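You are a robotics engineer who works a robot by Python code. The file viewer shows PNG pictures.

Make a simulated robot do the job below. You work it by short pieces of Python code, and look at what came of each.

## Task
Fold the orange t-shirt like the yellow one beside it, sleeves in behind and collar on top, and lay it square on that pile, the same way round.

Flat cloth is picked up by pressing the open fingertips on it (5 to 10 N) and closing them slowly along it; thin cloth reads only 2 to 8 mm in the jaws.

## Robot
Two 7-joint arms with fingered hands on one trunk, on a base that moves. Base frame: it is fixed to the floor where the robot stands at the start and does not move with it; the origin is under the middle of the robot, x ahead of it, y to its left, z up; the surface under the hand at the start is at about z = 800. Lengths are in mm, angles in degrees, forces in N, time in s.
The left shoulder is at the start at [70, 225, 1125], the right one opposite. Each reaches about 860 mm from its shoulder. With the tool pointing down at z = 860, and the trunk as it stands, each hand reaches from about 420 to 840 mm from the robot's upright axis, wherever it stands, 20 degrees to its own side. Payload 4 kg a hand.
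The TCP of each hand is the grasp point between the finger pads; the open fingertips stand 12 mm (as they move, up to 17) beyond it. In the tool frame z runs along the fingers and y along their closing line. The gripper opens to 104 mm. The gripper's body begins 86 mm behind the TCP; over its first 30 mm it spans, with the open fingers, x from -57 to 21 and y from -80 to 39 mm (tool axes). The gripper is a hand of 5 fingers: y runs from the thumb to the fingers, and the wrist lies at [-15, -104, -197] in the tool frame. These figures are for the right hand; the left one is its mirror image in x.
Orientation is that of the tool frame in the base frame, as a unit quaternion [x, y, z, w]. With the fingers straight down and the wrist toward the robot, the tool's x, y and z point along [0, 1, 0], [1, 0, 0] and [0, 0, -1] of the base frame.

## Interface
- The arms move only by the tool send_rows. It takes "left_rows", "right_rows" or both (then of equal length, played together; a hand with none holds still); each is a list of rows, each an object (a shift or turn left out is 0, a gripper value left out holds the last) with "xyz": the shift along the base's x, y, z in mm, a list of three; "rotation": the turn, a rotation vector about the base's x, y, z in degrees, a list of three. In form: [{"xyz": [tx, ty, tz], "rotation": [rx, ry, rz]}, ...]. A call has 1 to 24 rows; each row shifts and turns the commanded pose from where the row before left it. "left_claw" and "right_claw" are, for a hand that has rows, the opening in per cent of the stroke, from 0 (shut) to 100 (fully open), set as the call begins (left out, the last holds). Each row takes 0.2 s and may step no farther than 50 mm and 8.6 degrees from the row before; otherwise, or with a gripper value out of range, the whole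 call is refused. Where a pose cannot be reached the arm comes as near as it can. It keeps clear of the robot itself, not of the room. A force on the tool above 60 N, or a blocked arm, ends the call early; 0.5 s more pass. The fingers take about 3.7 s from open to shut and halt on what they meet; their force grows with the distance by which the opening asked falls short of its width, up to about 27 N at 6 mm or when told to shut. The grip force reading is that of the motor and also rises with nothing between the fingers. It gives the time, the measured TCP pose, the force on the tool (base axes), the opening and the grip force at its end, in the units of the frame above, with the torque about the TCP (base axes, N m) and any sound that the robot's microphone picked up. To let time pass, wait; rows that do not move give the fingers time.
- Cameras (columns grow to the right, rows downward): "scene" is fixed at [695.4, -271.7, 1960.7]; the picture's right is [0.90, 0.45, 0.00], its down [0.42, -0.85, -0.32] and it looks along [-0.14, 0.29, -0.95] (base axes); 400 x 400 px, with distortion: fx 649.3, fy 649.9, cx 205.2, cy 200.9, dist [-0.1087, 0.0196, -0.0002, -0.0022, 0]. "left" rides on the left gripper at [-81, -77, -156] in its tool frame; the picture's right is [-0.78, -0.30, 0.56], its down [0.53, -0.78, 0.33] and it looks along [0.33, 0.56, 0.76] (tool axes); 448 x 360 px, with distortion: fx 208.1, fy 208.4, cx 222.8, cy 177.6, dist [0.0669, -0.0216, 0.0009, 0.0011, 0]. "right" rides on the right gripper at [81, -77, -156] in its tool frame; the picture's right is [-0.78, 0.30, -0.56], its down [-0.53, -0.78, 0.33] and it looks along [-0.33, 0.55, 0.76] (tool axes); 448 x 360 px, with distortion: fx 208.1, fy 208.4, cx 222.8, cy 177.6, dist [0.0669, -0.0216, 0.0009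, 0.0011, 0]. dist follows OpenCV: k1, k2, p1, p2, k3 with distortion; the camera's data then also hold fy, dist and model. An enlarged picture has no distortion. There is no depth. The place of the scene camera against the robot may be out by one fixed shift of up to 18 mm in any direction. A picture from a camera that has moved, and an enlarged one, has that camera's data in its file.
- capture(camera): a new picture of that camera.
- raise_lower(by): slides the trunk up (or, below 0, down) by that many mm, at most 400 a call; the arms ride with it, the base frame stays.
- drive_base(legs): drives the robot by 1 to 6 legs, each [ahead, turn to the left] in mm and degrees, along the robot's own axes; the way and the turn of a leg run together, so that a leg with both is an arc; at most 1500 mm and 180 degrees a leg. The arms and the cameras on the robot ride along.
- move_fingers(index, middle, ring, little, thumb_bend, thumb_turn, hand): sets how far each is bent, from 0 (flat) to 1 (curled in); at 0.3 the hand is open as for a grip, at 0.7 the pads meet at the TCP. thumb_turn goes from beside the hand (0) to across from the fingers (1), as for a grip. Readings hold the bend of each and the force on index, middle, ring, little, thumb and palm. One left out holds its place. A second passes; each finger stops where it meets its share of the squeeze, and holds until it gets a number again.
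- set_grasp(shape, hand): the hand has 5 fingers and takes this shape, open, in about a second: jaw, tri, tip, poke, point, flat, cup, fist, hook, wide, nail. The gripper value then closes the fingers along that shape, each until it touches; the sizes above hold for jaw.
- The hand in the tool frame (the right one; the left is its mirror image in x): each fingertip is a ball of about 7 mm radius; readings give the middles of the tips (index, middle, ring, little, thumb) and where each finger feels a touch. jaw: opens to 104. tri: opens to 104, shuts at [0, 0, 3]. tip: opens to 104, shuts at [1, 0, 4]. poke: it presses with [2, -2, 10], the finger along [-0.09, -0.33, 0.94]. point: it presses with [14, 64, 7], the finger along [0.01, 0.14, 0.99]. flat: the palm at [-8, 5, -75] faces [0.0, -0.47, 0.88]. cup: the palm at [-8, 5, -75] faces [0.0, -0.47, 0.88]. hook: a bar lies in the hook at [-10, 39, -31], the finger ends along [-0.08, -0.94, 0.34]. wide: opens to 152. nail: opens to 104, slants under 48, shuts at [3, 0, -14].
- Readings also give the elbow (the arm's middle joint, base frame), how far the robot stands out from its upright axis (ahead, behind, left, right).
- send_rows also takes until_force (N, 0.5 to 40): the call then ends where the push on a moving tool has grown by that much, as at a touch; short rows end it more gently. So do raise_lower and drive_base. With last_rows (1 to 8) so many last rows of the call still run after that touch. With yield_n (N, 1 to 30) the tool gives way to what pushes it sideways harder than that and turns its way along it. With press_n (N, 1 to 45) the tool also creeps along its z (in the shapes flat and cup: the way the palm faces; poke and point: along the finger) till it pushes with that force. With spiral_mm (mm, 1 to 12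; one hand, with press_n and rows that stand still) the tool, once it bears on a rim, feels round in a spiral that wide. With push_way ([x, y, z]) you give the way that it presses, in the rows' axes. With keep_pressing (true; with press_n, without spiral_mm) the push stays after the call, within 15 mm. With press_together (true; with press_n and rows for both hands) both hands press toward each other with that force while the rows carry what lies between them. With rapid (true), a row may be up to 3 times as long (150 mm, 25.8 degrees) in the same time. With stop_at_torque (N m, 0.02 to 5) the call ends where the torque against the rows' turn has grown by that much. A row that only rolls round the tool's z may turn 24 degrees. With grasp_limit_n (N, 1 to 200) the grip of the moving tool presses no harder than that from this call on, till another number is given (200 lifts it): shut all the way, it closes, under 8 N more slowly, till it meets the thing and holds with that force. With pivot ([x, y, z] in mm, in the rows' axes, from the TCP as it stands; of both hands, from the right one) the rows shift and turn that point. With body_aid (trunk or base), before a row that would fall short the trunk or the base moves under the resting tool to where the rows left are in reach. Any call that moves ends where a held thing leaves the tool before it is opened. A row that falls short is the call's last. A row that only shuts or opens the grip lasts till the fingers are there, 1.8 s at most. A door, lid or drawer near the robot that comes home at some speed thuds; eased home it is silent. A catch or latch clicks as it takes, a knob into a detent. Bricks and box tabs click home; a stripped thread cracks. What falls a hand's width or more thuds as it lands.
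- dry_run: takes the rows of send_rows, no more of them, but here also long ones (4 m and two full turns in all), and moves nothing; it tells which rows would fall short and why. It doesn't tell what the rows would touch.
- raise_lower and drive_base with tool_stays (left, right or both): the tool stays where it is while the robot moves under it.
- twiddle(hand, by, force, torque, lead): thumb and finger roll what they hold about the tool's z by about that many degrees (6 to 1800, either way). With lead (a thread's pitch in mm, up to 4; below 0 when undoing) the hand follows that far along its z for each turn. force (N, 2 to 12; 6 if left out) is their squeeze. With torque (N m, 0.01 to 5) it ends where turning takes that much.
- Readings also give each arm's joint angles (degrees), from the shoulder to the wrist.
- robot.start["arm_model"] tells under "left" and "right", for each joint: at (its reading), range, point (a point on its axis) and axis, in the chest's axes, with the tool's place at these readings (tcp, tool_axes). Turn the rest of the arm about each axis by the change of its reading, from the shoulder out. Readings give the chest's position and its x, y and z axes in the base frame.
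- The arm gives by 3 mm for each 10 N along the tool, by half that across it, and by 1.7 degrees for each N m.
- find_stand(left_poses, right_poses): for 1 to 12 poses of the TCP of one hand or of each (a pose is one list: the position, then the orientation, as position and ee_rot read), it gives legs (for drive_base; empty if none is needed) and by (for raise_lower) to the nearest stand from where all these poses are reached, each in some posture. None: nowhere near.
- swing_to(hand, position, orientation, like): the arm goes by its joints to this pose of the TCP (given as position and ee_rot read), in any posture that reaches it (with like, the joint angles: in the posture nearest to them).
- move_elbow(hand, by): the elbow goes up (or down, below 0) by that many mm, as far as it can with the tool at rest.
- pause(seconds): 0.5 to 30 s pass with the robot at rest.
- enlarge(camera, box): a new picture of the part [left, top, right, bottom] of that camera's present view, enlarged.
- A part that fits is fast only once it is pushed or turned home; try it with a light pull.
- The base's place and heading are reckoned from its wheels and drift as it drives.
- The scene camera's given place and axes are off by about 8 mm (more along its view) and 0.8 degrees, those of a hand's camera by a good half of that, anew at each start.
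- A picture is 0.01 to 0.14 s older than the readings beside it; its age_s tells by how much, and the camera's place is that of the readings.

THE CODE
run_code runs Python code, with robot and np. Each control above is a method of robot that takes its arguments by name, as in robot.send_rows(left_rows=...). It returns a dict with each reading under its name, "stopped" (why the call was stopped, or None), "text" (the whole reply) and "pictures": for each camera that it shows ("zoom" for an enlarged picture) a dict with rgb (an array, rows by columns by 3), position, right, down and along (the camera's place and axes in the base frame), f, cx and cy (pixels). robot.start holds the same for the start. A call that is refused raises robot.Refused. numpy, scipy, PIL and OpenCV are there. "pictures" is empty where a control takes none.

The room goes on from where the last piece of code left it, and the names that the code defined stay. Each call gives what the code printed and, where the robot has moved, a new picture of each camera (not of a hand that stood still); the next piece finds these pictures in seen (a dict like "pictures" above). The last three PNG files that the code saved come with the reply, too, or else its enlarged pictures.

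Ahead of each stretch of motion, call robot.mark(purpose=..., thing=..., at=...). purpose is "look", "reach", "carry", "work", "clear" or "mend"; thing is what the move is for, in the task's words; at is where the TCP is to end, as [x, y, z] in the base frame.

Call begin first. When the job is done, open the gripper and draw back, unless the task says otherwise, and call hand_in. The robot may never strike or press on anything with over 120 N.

Request:
begin()

```text
The code runs in /workdir/runs/start0.
t: 0.0
left_position: [483.6, 173.7, 1030.4]
left_ee_rot: [0.706, 0.708, -0.001, 0.001]
left_force: [0.0, 0.0, 0.0]
left_torque: [0.0, 0.0, 0.0]
left_gripper_width: 103.7
left_gripper_force: 0.1
left_shape: jaw
left_bend: [0.3, 0.3, 0.3, 0.3, 0.3, 0.97]
left_finger forces: [0.0, 0.1, 0.1, 0.0, 0.0, 0.1]
left_fingertips: [[-5.5, 58.1, 2.6], [10.8, 58.8, 3.5], [27.8, 60.4, 0.4], [43.6, 57.2, -19.3], [-0.6, -59.3, 2.2]]
left_joint angles: [86.1, 50.2, -64.1, 125.8, 65.4, -98.5, 68.1]
left_elbow: [295.0, 467.0, 1118.0]
right_position: [553.6, -257.2, 1039.6]
right_ee_rot: [0.707, 0.708, 0.0, 0.0]
right_force: [0.0, 0.0, 0.0]
right_torque: [0.0, 0.0, 0.0]
right_gripper_width: 103.7
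right_gripper_force: 0.0
right_shape: jaw
right_bend: [0.3, 0.3, 0.3, 0.3, 0.3, 0.97]
right_finger forces: [0.0, 0.1, 0.1, 0.0, 0.1, 0.1]
right_fingertips: [[6.3, 58.3, 2.5], [-11.5, 58.9, 3.9], [-28.6, 58.5, 0.3], [-43.0, 56.3, -18.7], [-0.1, -59.3, 1.5]]
right_joint angles: [75.7, 53.4, -50.4, 110.4, -117.8, 94.8, -134.5]
right_elbow: [276.0, -481.0, 1086.0]
trunk travel left (down, up): [-620.0, 320.0]
robot x, y, heading: [-0.3, 1.0, 0.1]
stands out: [630.0, 270.0, 540.0, 560.0]
chest position: [0.2, 0.0, 1124.7]
chest axes: [[1.0, 0.0, -0.0002], [0.0, 1.0, 0.0], [0.0002, 0.0, 1.0]]
at 0 s; pictures: scene, right, left
```

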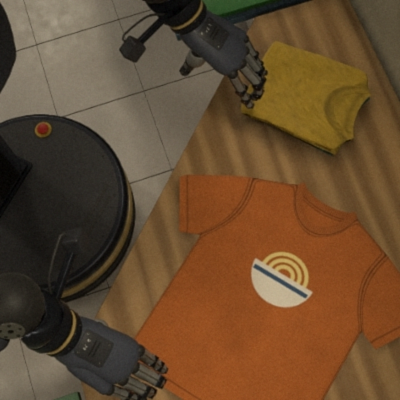

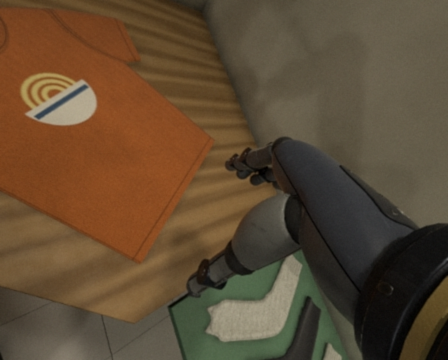

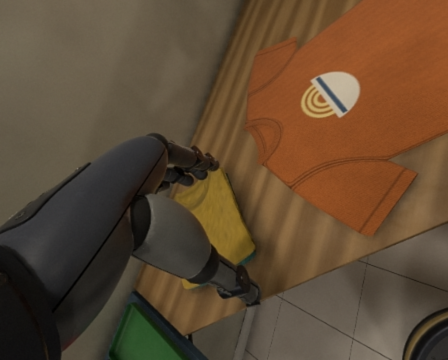

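```python
import numpy as np, cv2
from PIL import Image
print(robot.start.keys())
for k,v in robot.start['pictures'].items():
    print(k, {a:(b if a!='rgb' else b.shape) for a,b in v.items()})
print(robot.start['arm_model'])
z=robot.enlarge(camera='scene', box=[0,0,400,400])
print(z['text'])
p=z['pictures']['zoom']; print({a:(b if a!='rgb' else b.shape) for a,b in p.items()})
z2=robot.enlarge(camera='scene', box=[220,20,390,190])
```

```text
dict_keys(['stopped', 'text', 't', 'left_position', 'left_ee_rot', 'left_force', 'left_torque', 'left_gripper_width', 'left_gripper_force', 'left_shape', 'left_bend', 'left_finger forces', 'left_fingertips', 'left_joint angles', 'left_elbow', 'right_position', 'right_ee_rot', 'right_force', 'right_torque', 'right_gripper_width', 'right_gripper_force', 'right_shape', 'right_bend', 'right_finger forces', 'right_fingertips', 'right_joint angles', 'right_elbow', 'trunk travel left (down, up)', 'robot x, y, heading', 'stands out', 'chest position', 'chest axes', 'pictures', 'arm_model'])
scene {'position': array([ 695.4, -271.7, 1960.7]), 'right': array([0.8954, 0.4453, 0.    ]), 'down': array([ 0.4214, -0.8474, -0.3231]), 'along': array([-0.1439,  0.2893, -0.9464]), 'f': 649.3, 'cx': 205.2, 'cy': 200.9, 'fy': 649.9, 'dist': array([-0.1087,  0.0196, -0.0002, -0.0022,  0.    ]), 'model': 'radial', 'age_s': 0.098, 'rgb': (400, 400, 3)}
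right {'position': array([ 476.4, -176.5, 1195.8]), 'right': array([ 0.2975, -0.7757,  0.5566]), 'down': array([-0.7768, -0.5356, -0.3313]), 'along': array([ 0.5551, -0.3338, -0.7619]), 'f': 208.1, 'cx': 222.8, 'cy': 177.6, 'fy': 208.4, 'dist': array([ 0.0669, -0.0216,  0.0009,  0.0011,  0.    ]), 'model': 'radial', 'age_s': 0.05, 'rgb': (360, 448, 3)}
left {'position': array([ 407.1,   91.7, 1186.2]), 'right': array([-0.293 , -0.7785, -0.5552]), 'down': array([-0.7791,  0.5309, -0.3333]), 'along': array([ 0.5543,  0.3348, -0.762 ]), 'f': 208.1, 'cx': 222.8, 'cy': 177.6, 'fy': 208.4, 'dist': array([ 0.0669, -0.0216,  0.0009,  0.0011,  0.    ]), 'model': 'radial', 'age_s': 0.037, 'rgb': (360, 448, 3)}
{'left': {'at': [86.09, 50.19, -64.07, 125.81, 65.39, -98.47, 68.12], 'range': [[-66.0, 170.0], [-23.0, 147.0], [-147.0, 147.0], [2.0, 144.0], [-164.0, 164.0], [-115.0, 115.0], [-172.0, 172.0]], 'point': [[69.8, 155.0, 0.1], [69.8, 225.0, 0.1], [133.1, 301.1, -4.2], [295.0, 467.0, -6.5], [334.5, 381.8, 31.2], [378.7, 188.6, 103.1], [411.8, 188.7, 59.2]], 'axis': [[0.0, -1.0, 0.0], [0.0681, 0.0, 0.9977], [-0.6388, -0.7682, 0.0436], [0.2739, -0.28, -0.9201], [-0.2094, 0.9164, -0.3412], [-0.7393, -0.3767, -0.5581], [-0.6022, -0.0011, 0.7984]], 'slides': [False, False, False, False, False, False, False], 'tcp': [483.3, 173.7, -94.1], 'tool_axes': [[-0.0041, 1.0, -0.0017], [1.0, 0.0041, 0.0004], [0.0004, -0.0017, -1.0]]}, 'right': {'at': [75.72, 53.42, -50.39, 110.44, -117.77, 94.81, -134.54], 'range': [[-66.0, 170.0], [-23.0, 147.0], [-147.0, 147.0], [2.0, 144.0], [-164.0, 164.0], [-115.0, 115.0], [-172.0, 172.0]], 'point': [[69.8, -155.0, 0.1], [69.8, -225.0, 0.1], [127.0, -304.5, -14.5], [275.6, -480.8, -39.1], [342.0, -422.1, 9.8], [448.9, -272.3, 112.5], [482.0, -272.3, 68.6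]], 'axis': [[0.0, -1.0, 0.0], [-0.2465, 0.0, -0.9692], [0.5776, -0.803, -0.1469], [-0.3063, -0.3799, 0.8728], [0.5073, 0.7107, 0.4874], [-0.5701, 0.7009, -0.4287], [0.6015, 0.0006, -0.7989]], 'slides': [False, False, False, False, False, False, False], 'tcp': [553.3, -257.2, -84.8], 'tool_axes': [[-0.0009, 1.0, 0.0001], [1.0, 0.0009, -0.0004], [-0.0004, 0.0001, -1.0]]}}
0.98 times; it has an f, cx and cy of its own
{'position': array([ 695.4, -271.7, 1960.7]), 'right': array([0.8954, 0.4453, 0.    ]), 'down': array([ 0.4214, -0.8474, -0.3231]), 'along': array([-0.1439,  0.2893, -0.9464]), 'f': 635.8, 'cx': 204.7, 'cy': 200.8, 'age_s': 0.098, 'rgb': (400, 400, 3)}
at 0 s; pictures: 002_zoom.png, 003_zoom.png
```

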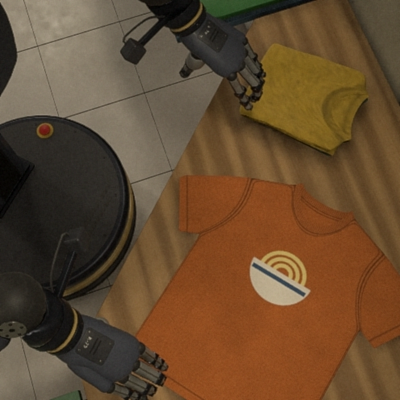

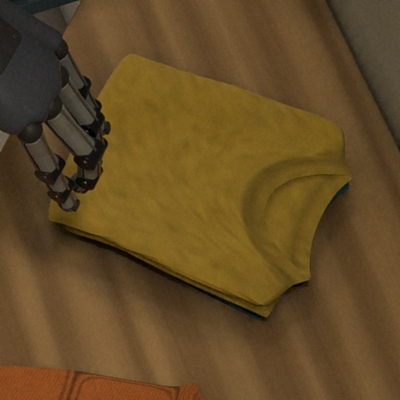

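```python
def proj(cam, P):
    P=np.asarray(P,float); d=P-cam['position']
    x=d@cam['right']; y=d@cam['down']; z=d@cam['along']
    a=x/z; b=y/z
    if 'dist' in cam and cam.get('dist') is not None:
        k1,k2,p1,p2,k3=cam['dist']; r2=a*a+b*b
        s=1+k1*r2+k2*r2**2+k3*r2**3
        a,b=a*s+2*p1*a*b+p2*(r2+2*a*a), b*s+p1*(r2+2*b*b)+2*p2*a*b
        bad=(z<=0)|(r2>3.2)
    else: bad=z<=0
    u=cam['f']*a+cam['cx']; v=cam.get('fy',cam['f'])*b+cam['cy']
    return np.stack([np.where(bad,-1e4,u),np.where(bad,-1e4,v)],-1)
def ray(cam,uv):
    uv=np.asarray(uv,float).reshape(-1,1,2)
    K=np.array([[cam['f'],0,cam['cx']],[0,cam.get('fy',cam['f']),cam['cy']],[0,0,1]])
    D=np.array(cam['dist']) if cam.get('dist') is not None else np.zeros(5)
    n=cv2.undistortPointsIter(uv,K,D,None,None,(cv2.TERM_CRITERIA_COUNT|cv2.TERM_CRITERIA_EPS,50,1e-9)).reshape(-1,2)
    d=n[:,:1]*cam['right']+n[:,1:]*cam['down']+cam['along']
    return d/np.linalg.norm(d,axis=1,keepdims=True)
def onz(cam,uv,z=800):
    d=ray(cam,uv); t=(z-cam['position'][2])/d[:,2]
    return cam['position']+t[:,None]*d
def tri(obs):
    A=np.zeros((3,3));b=np.zeros(3)
    for c,uv in obs:
        d=ray(c,uv)[0]; M=np.eye(3)-np.outer(d,d); A+=M; b+=M@c['position']
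    P=np.linalg.solve(A,b)
    return P,[np.round(proj(c,P)-uv,1) for c,uv in obs]
def rect(cam,z=800,xr=(250,1150),yr=(-600,600),s=1.0,name=None,grid=True,gain=1.3,step=100):
    # top view: up = +x, left = +y
    xs=np.arange(xr[1],xr[0],-1/s); ys=np.arange(yr[1],yr[0],-1/s)
    X,Y=np.meshgrid(xs,ys,indexing='ij')
    uv=proj(cam,np.stack([X,Y,np.full_like(X,z)],-1)).astype(np.float32)
    im=cv2.remap(np.ascontiguousarray(cam['rgb']),uv[...,0],uv[...,1],cv2.INTER_CUBIC)
    im=np.clip(im.astype(float)*gain,0,255).astype(np.uint8)
    if grid:
        o=im.copy()
        for x in range(int(np.ceil(xr[0]/step)*step),int(xr[1])+1,step):
            r=int(round((xr[1]-x)*s)); cv2.line(o,(0,r),(im.shape[1],r),(255,255,255),1); cv2.putText(im,str(x),(2,r-2),0,0.45,(0,255,255),1);cv2.putText(o,str(x),(2,r-2),0,0.45,(0,255,255),1)
        for y in range(int(np.ceil(yr[0]/step)*step),int(yr[1])+1,step):
            c=int(round((yr[1]-y)*s)); cv2.line(o,(c,0),(c,im.shape[0]),(255,255,255),1); cv2.putText(im,str(y),(c+2,12),0,0.45,(0,255,255),1);cv2.putText(o,str(y),(c+2,12),0,0.45,(0,255,255),1)
        im=cv2.addWeighted(im,0.7,o,0.3,0)
    if name: Image.fromarray(im).save(name)
    return im
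S0=robot.start['pictures']
for k in S0: rect(S0[k],name=f'r_{k}.png')
```

```text
at 0 s; pictures: r_scene.png, r_right.png, r_left.png
```

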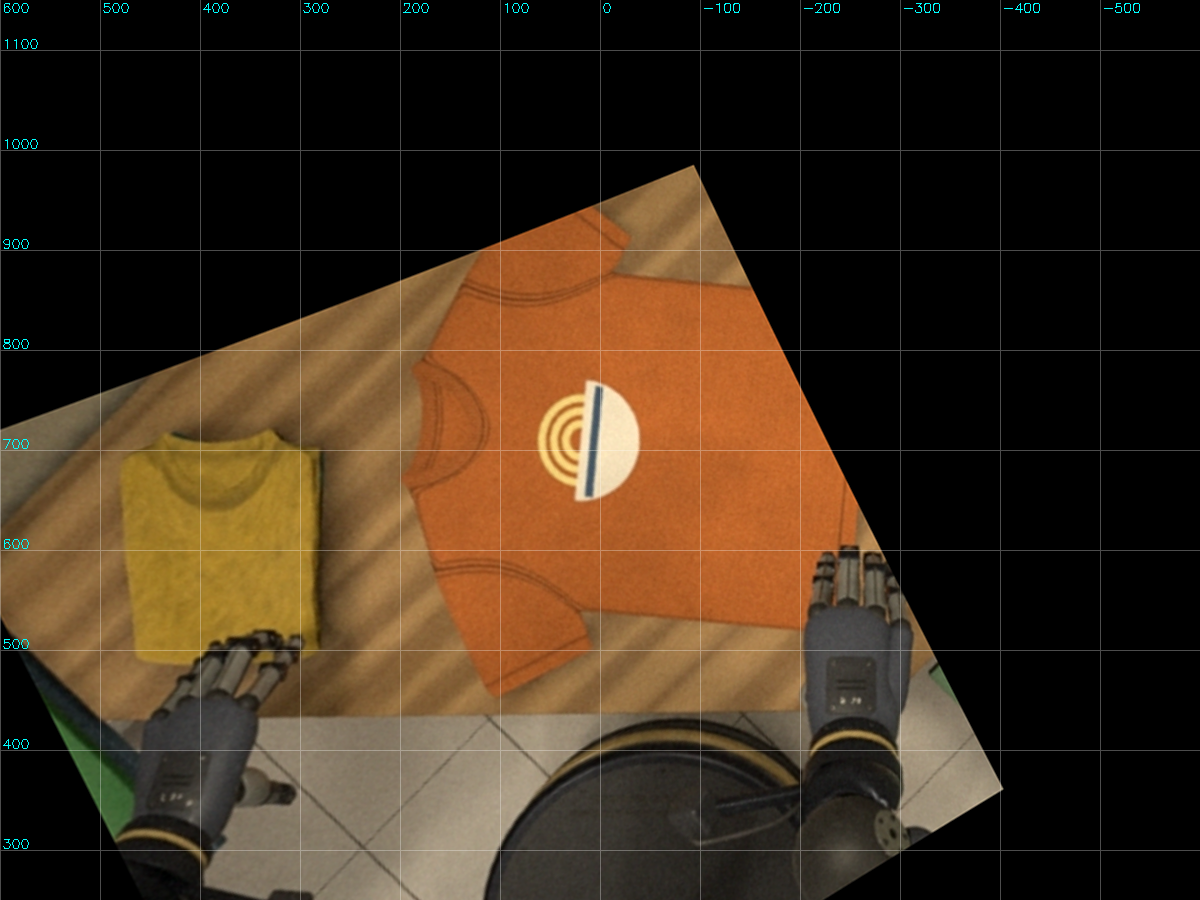

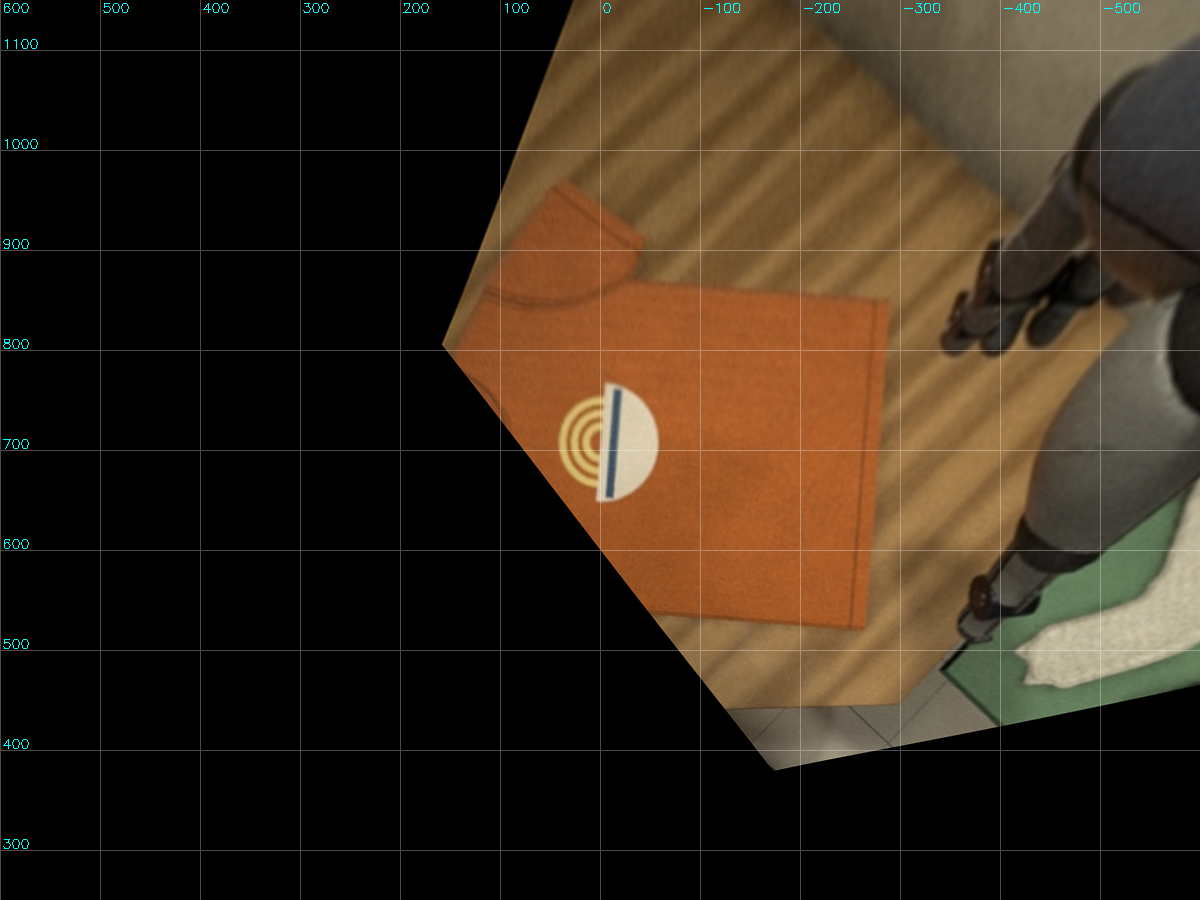

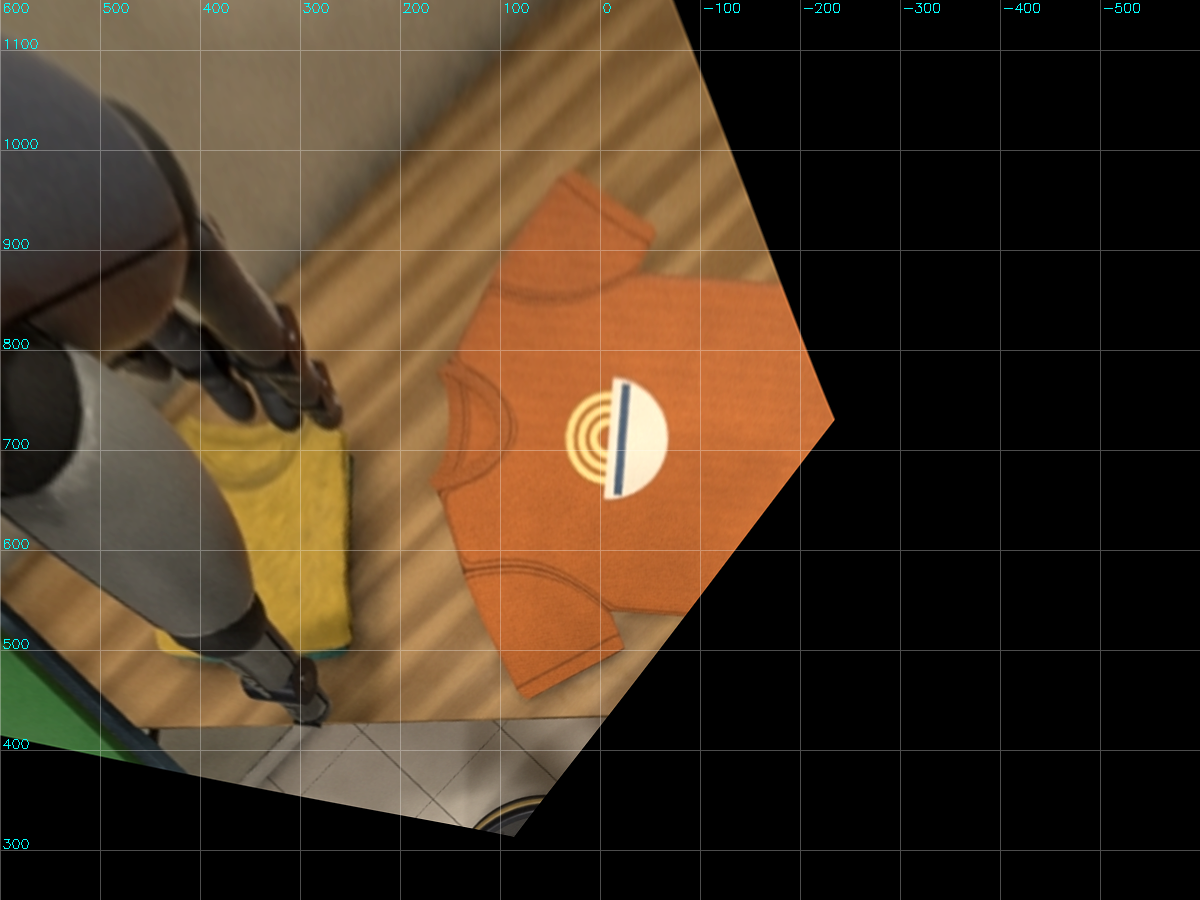

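```python
def zoom(cam,box,gain=1.5,scale=2):
    z=robot.enlarge(camera=cam,box=box)['pictures']['zoom']
    im=np.clip(z['rgb'].astype(float)*gain,0,255).astype(np.uint8)
    return z,cv2.resize(im,None,fx=scale,fy=scale,interpolation=cv2.INTER_CUBIC)
zs={}
zs['s_pile'],a=zoom('scene',[295,70,380,155]); zs['s_col'],b=zoom('scene',[280,165,370,255])
Image.fromarray(np.hstack([a,b])).save('a.png')
zs['l_pile'],a=zoom('left',[170,200,282,290]); zs['l_col'],b=zoom('left',[220,100,332,190])
print(a.shape,b.shape)
Image.fromarray(np.hstack([a,b])).save('b.png')
zs['r_hem'],a=zoom('right',[90,190,202,280]); zs['l_sl'],b=zoom('left',[320,155,432,245])
Image.fromarray(np.hstack([a,b])).save('c.png')
```

```text
(716, 896, 3) (716, 896, 3)
at 0 s; pictures: a.png, b.png, c.png
```

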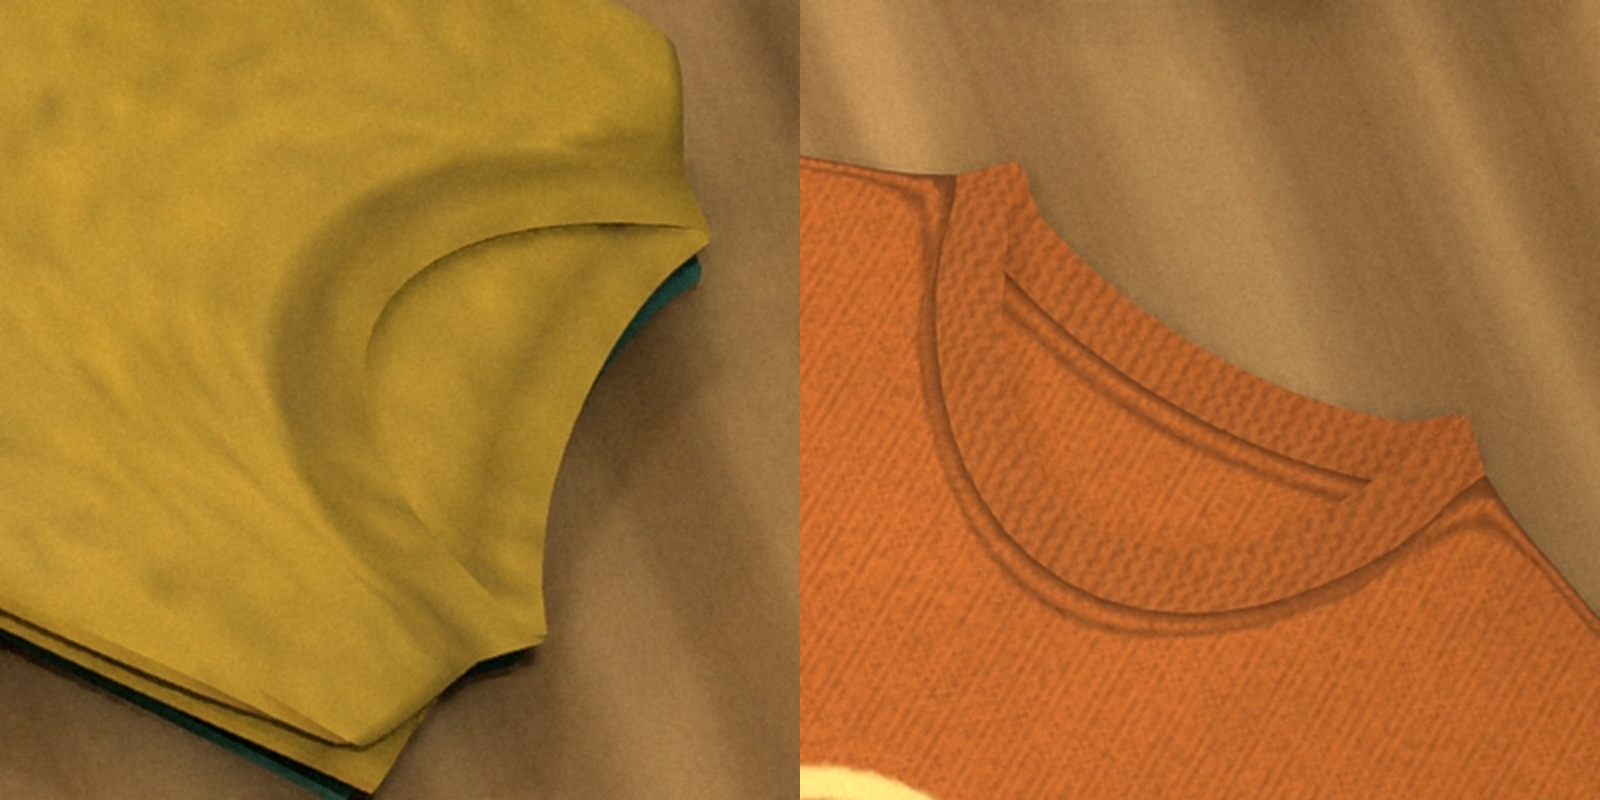

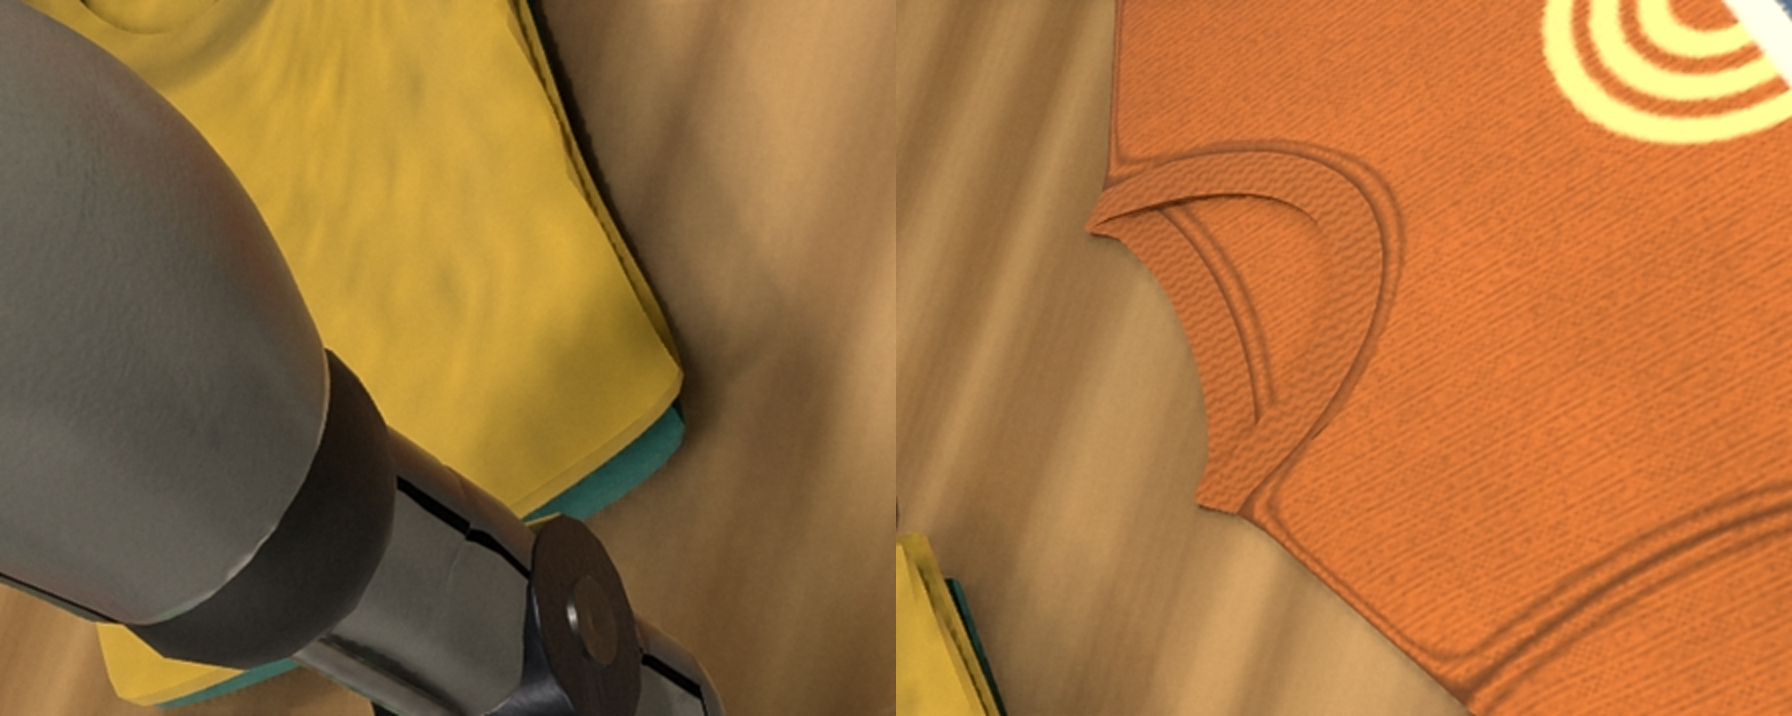

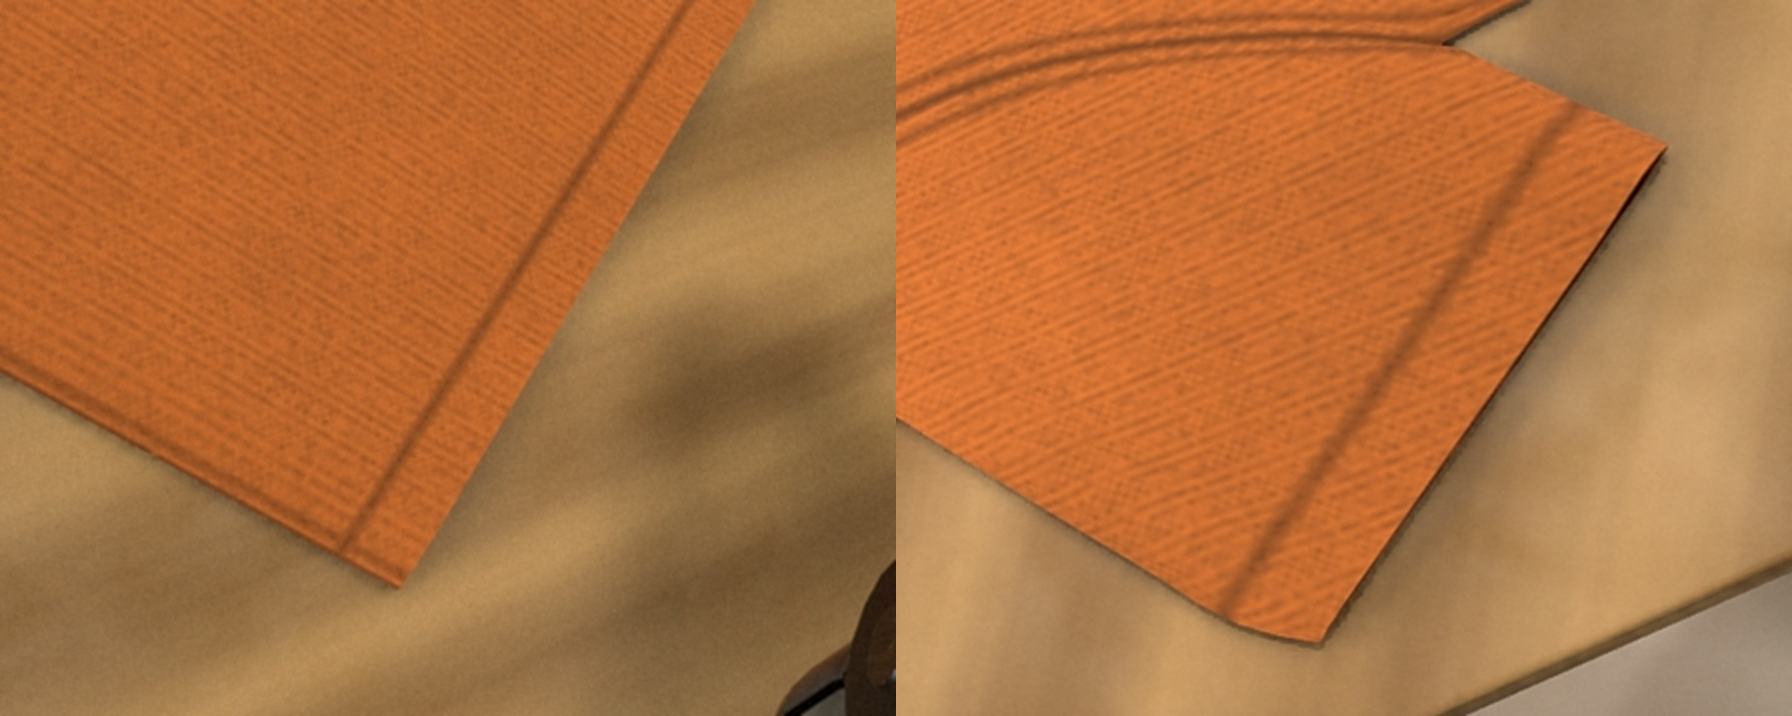

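```python
import time
def tiles(cam,box,nx,ny):
    l,t,r,b=box; out=[]
    w=(r-l)/nx; h=(b-t)/ny
    W,H=(400,400) if cam=='scene' else (448,360)
    for i in range(nx):
        for j in range(ny):
            bx=[max(0,int(l+i*w-4)),max(0,int(t+j*h-4)),min(W,int(l+(i+1)*w+4)),min(H,int(t+(j+1)*h+4))]
            out.append(robot.enlarge(camera=cam,box=bx)['pictures']['zoom'])
    return out
def mosaic(cams,z=800,xr=(400,1000),yr=(-350,550),s=1.6,name=None,gain=1.4,step=50,fix=None,grid=True):
    xs=np.arange(xr[1],xr[0],-1/s); ys=np.arange(yr[1],yr[0],-1/s)
    X,Y=np.meshgrid(xs,ys,indexing='ij'); P=np.stack([X,Y,np.full_like(X,z)],-1)
    im=np.zeros(X.shape+(3,),np.uint8)
    for c in cams:
        if fix: c=fix(c)
        uv=proj(c,P).astype(np.float32); h,w=c['rgb'].shape[:2]
        ok=(uv[...,0]>1)&(uv[...,0]<w-2)&(uv[...,1]>1)&(uv[...,1]<h-2)
        r=cv2.remap(np.ascontiguousarray(c['rgb']),uv[...,0],uv[...,1],cv2.INTER_LINEAR)
        im[ok]=r[ok]
    im=np.clip(im.astype(float)*gain,0,255).astype(np.uint8)
    if grid:
        o=im.copy()
        for x in range(int(np.ceil(xr[0]/step)*step),int(xr[1])+1,step):
            r=int(round((xr[1]-x)*s)); cv2.line(o,(0,r),(im.shape[1],r),(255,255,255),1)
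            for q in (im,o): cv2.putText(q,str(x),(2,r-2),0,0.45,(0,255,255),1)
        for y in range(int(np.ceil(yr[0]/step)*step),int(yr[1])+1,step):
            c=int(round((yr[1]-y)*s)); cv2.line(o,(c,0),(c,im.shape[0]),(255,255,255),1)
            for q in (im,o): cv2.putText(q,str(y),(c+2,12),0,0.45,(0,255,255),1)
        im=cv2.addWeighted(im,0.75,o,0.25,0)
    if name: Image.fromarray(im).save(name)
    return im
t0=time.time()
Ts=tiles('scene',[130,20,400,400],2,3); Tl=tiles('left',[160,0,448,300],2,3); Tr=tiles('right',[0,0,230,300],2,3)
print(time.time()-t0)
mosaic([S0['scene']]+Ts,name='a.png');mosaic([S0['left']]+Tl,name='b.png');mosaic([S0['right']]+Tr,name='c.png');
```

```text
5.194620132446289
at 0 s; pictures: a.png, b.png, c.png
```

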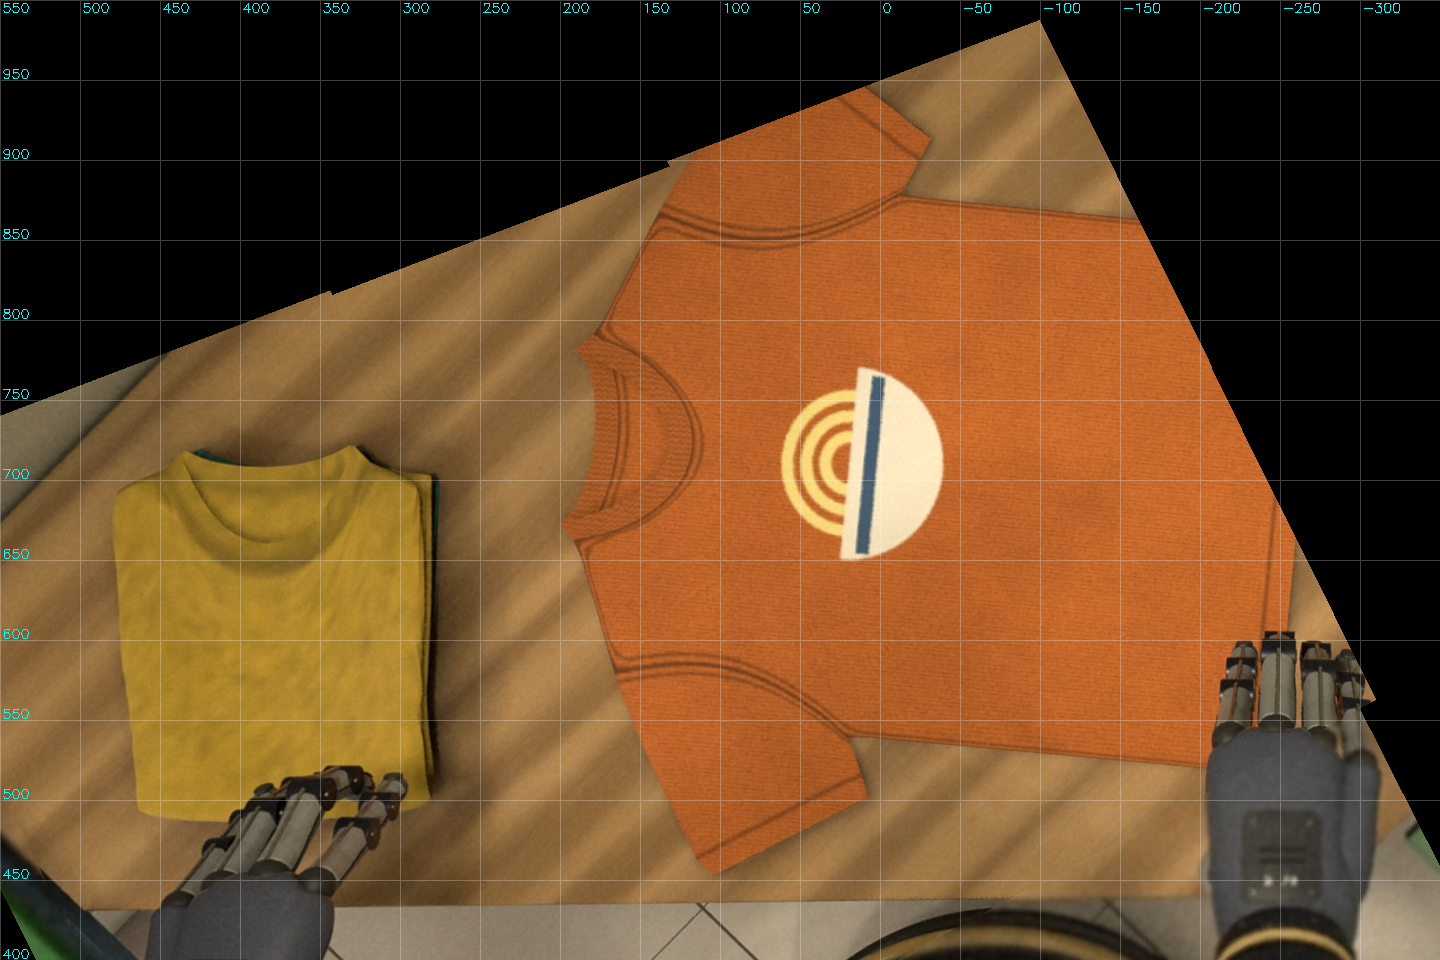

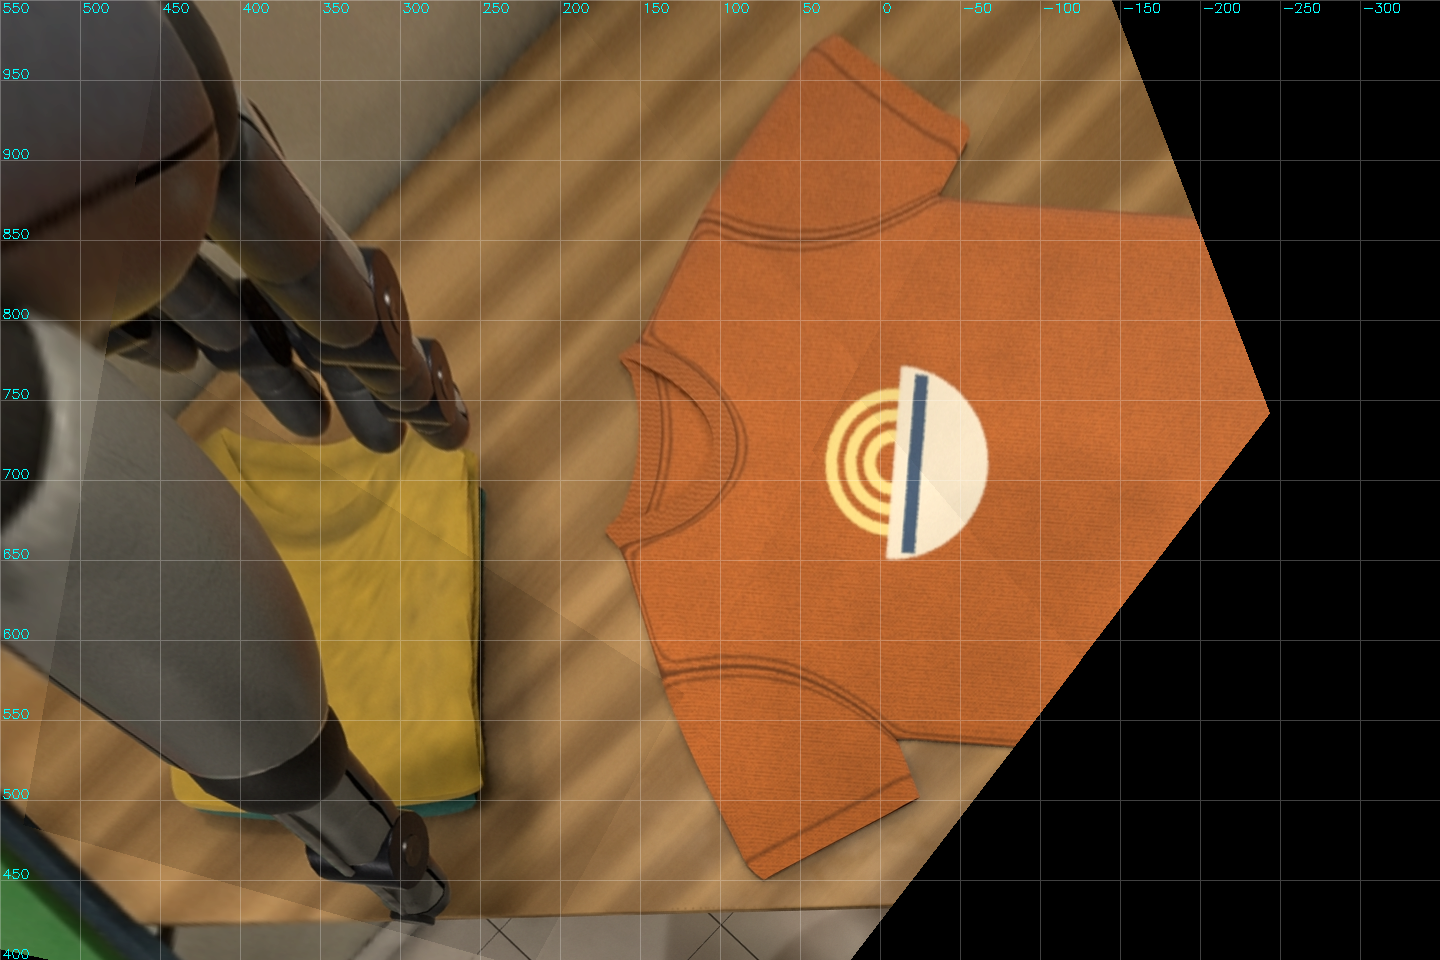

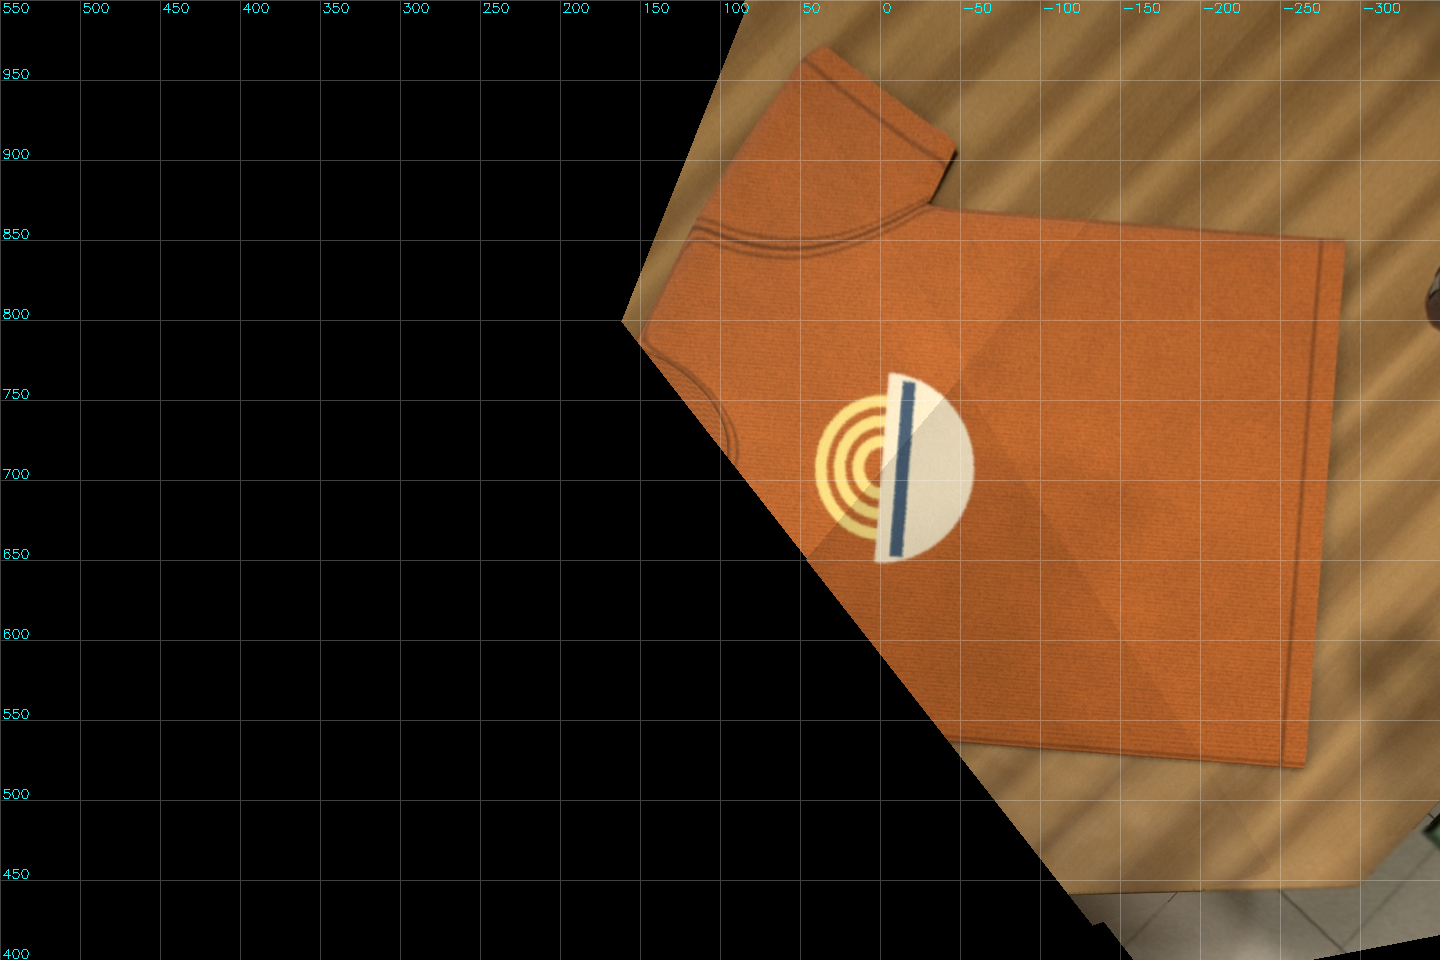

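```python
from scipy.spatial.transform import Rotation as Rot
from scipy.optimize import least_squares
def m2w(c,r,z=800): return np.array([1000-r/1.6,550-c/1.6,z])
O={'scene':dict(p1=(859,368),p2=(840,558),cf=(577,350),cn=(561,524),an=(850,735),af=(902,194),sn1=(715,875),sn2=(868,797),sf2=(932,139),shn=(618,672),shf=(659,214)),
   'left':dict(p1=(902,366),p2=(886,558),cf=(619,359),cn=(606,532),an=(897,739),af=(940,197),sn1=(764,880),sn2=(918,797),sf2=(969,129),sf1=(836,33),shn=(662,676),shf=(701,220)),
   'right':dict(p1=(890,373),p2=(875,562),af=(930,204),sf2=(956,147),sf1=(824,45),hf=(1345,241),hn=(1305,768),shf=(695,227))}
UV={k:{n:proj(S0[k],m2w(*v)) for n,v in d.items()} for k,d in O.items()}
names=sorted({n for d in O.values() for n in d})
def fixcam(c,p):
    R=Rot.from_rotvec(np.radians(p[3:])).as_matrix(); c=dict(c)
    c['position']=c['position']+p[:3]
    for a in ('right','down','along'): c[a]=R@c[a]
    return c
def res(x):
    r=[]; zt=x[18]; P={n:np.array([x[19+3*i],x[20+3*i],zt+x[21+3*i]]) for i,n in enumerate(names)}
    for j,k in enumerate(['scene','left','right']):
        p=x[6*j:6*j+6]; c=fixcam(S0[k],p)
        for n,uv in UV[k].items(): r+=list((proj(c,P[n])-uv)/0.4)
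        r+=list(p[:3]/(11 if k=='scene' else 3))+list(p[3:]/(0.5 if k=='scene' else 0.3))
    r+=[(zt-803)/5]+list(x[21::3]/1.5)
    return np.array(r)
x0=np.zeros(19+3*len(names)); x0[18]=803
for i,n in enumerate(names):
    x0[19+3*i:21+3*i]=[m2w(*d[n])[:2] for k,d in O.items() if n in d][-1]
sol=least_squares(res,x0); x=sol.x
print(sol.cost, x[:18].reshape(3,6).round(2), x[18])
PT={n:np.array([x[19+3*i],x[20+3*i],x[18]+x[21+3*i]]) for i,n in enumerate(names)}
for n in PT: print(n,PT[n].round(1))
CF={k:x[6*j:6*j+6] for j,k in enumerate(['scene','left','right'])}
fs=lambda c:fixcam(c,CF['scene'])
cs,cl=fs(S0['scene']),fixcam(S0['left'],CF['left'])
for n,a,b in [('collarL',(187,451),(222,427)),('foldR',(430,800),(483,790)),('foldL',(138,808),(172,795)),('neck',(268,542),(310,519))]:
    print(n,tri([(cs,proj(S0['scene'],m2w(*a))),(cl,proj(S0['left'],m2w(*b)))]))
```

```text
16.413143867220693 [[ 1.73 -5.94 -8.37 -0.61  0.1   0.8 ]
 [ 1.41  1.73 -2.57  0.37  0.02 -0.08]
 [-1.54 -1.29  3.06  0.1  -0.03 -0.11]] 803.3538571213818
af [872.7 -32.2 802. ]
an [537.7  -5.1 802.5]
cf [773.3 166.1 802.5]
cn [666.  174.3 802.9]
hf [ 847.5 -291.8  803.4]
hn [ 518.4 -266.2  803.4]
p1 [765.1  -7.8 804.3]
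p2 [647.6   2.1 803.9]
sf1 [969.8  32.7 804.3]
sf2 [907.2 -49.7 804.2]
shf [858.3 115.6 802.7]
shn [575.8 138.8 803.5]
sn1 [450.7  76.9 803.1]
sn2 [500.9 -17.2 804.5]
collarL (array([707.4986732 , 387.50010891, 831.63052705]), [array([ 0. , -0.2]), array([ 0.2, -0.1])])
foldR (array([499.75884783, 239.61817466, 829.9124221 ]), [array([-0.1,  0.2]), array([-0.2,  0. ])])
foldL (array([494.65850102, 407.89491517, 841.24175233]), [array([-0. , -0.2]), array([ 0.2, -0.2])])
neck (array([653.80397018, 337.02235   , 832.83144543]), [array([-0.1,  0.1]), array([-0.1,  0. ])])
at 0 s; pictures: none, as the robot has not moved
```

```python
mosaic([S0['scene']]+Ts,z=831,xr=(450,760),yr=(190,480),s=3,fix=fs,name='a.png',step=25)
# shirt frame
C0=(PT['hf']+PT['hn'])/2; C1=(PT['cf']+PT['cn'])/2
ax=(C1-C0)[:2]; L=np.linalg.norm(ax); ax/=L; lat=np.array([ax[1],-ax[0]])
print(C0,C1,L,ax,lat,np.degrees(np.arctan2(ax[0],ax[1])))
for n in PT: d=(PT[n]-C0)[:2]; print(n,round(d@lat,1),round(d@ax,1))
mosaic([S0['left']]+Tl,z=803,xr=(350,1300),yr=(-600,700),s=1,fix=lambda c:fixcam(c,CF['left']),name='b.png',step=100);
mosaic([S0['right']]+Tr,z=803,xr=(350,1300),yr=(-700,600),s=1,fix=lambda c:fixcam(c,CF['right']),name='c.png',step=100);
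```

```text
[ 682.9606329  -279.01597944  803.35385712] [719.65398358 170.2038386  802.68275233] 450.7159270551606 [0.08141126 0.99668059] [ 0.99668059 -0.08141126] 4.669689505135713
af 169.0 261.5
an -167.1 261.2
cf 53.8 451.0
cn -53.8 450.4
hf 165.0 0.6
hn -165.0 -0.6
p1 59.8 277.0
p2 -58.1 277.3
sf1 260.5 334.1
sf2 204.8 246.9
shf 142.6 407.6
shn -140.8 407.7
sn1 -260.4 335.8
sn2 -202.8 246.1
at 0 s; pictures: a.png, b.png, c.png
```

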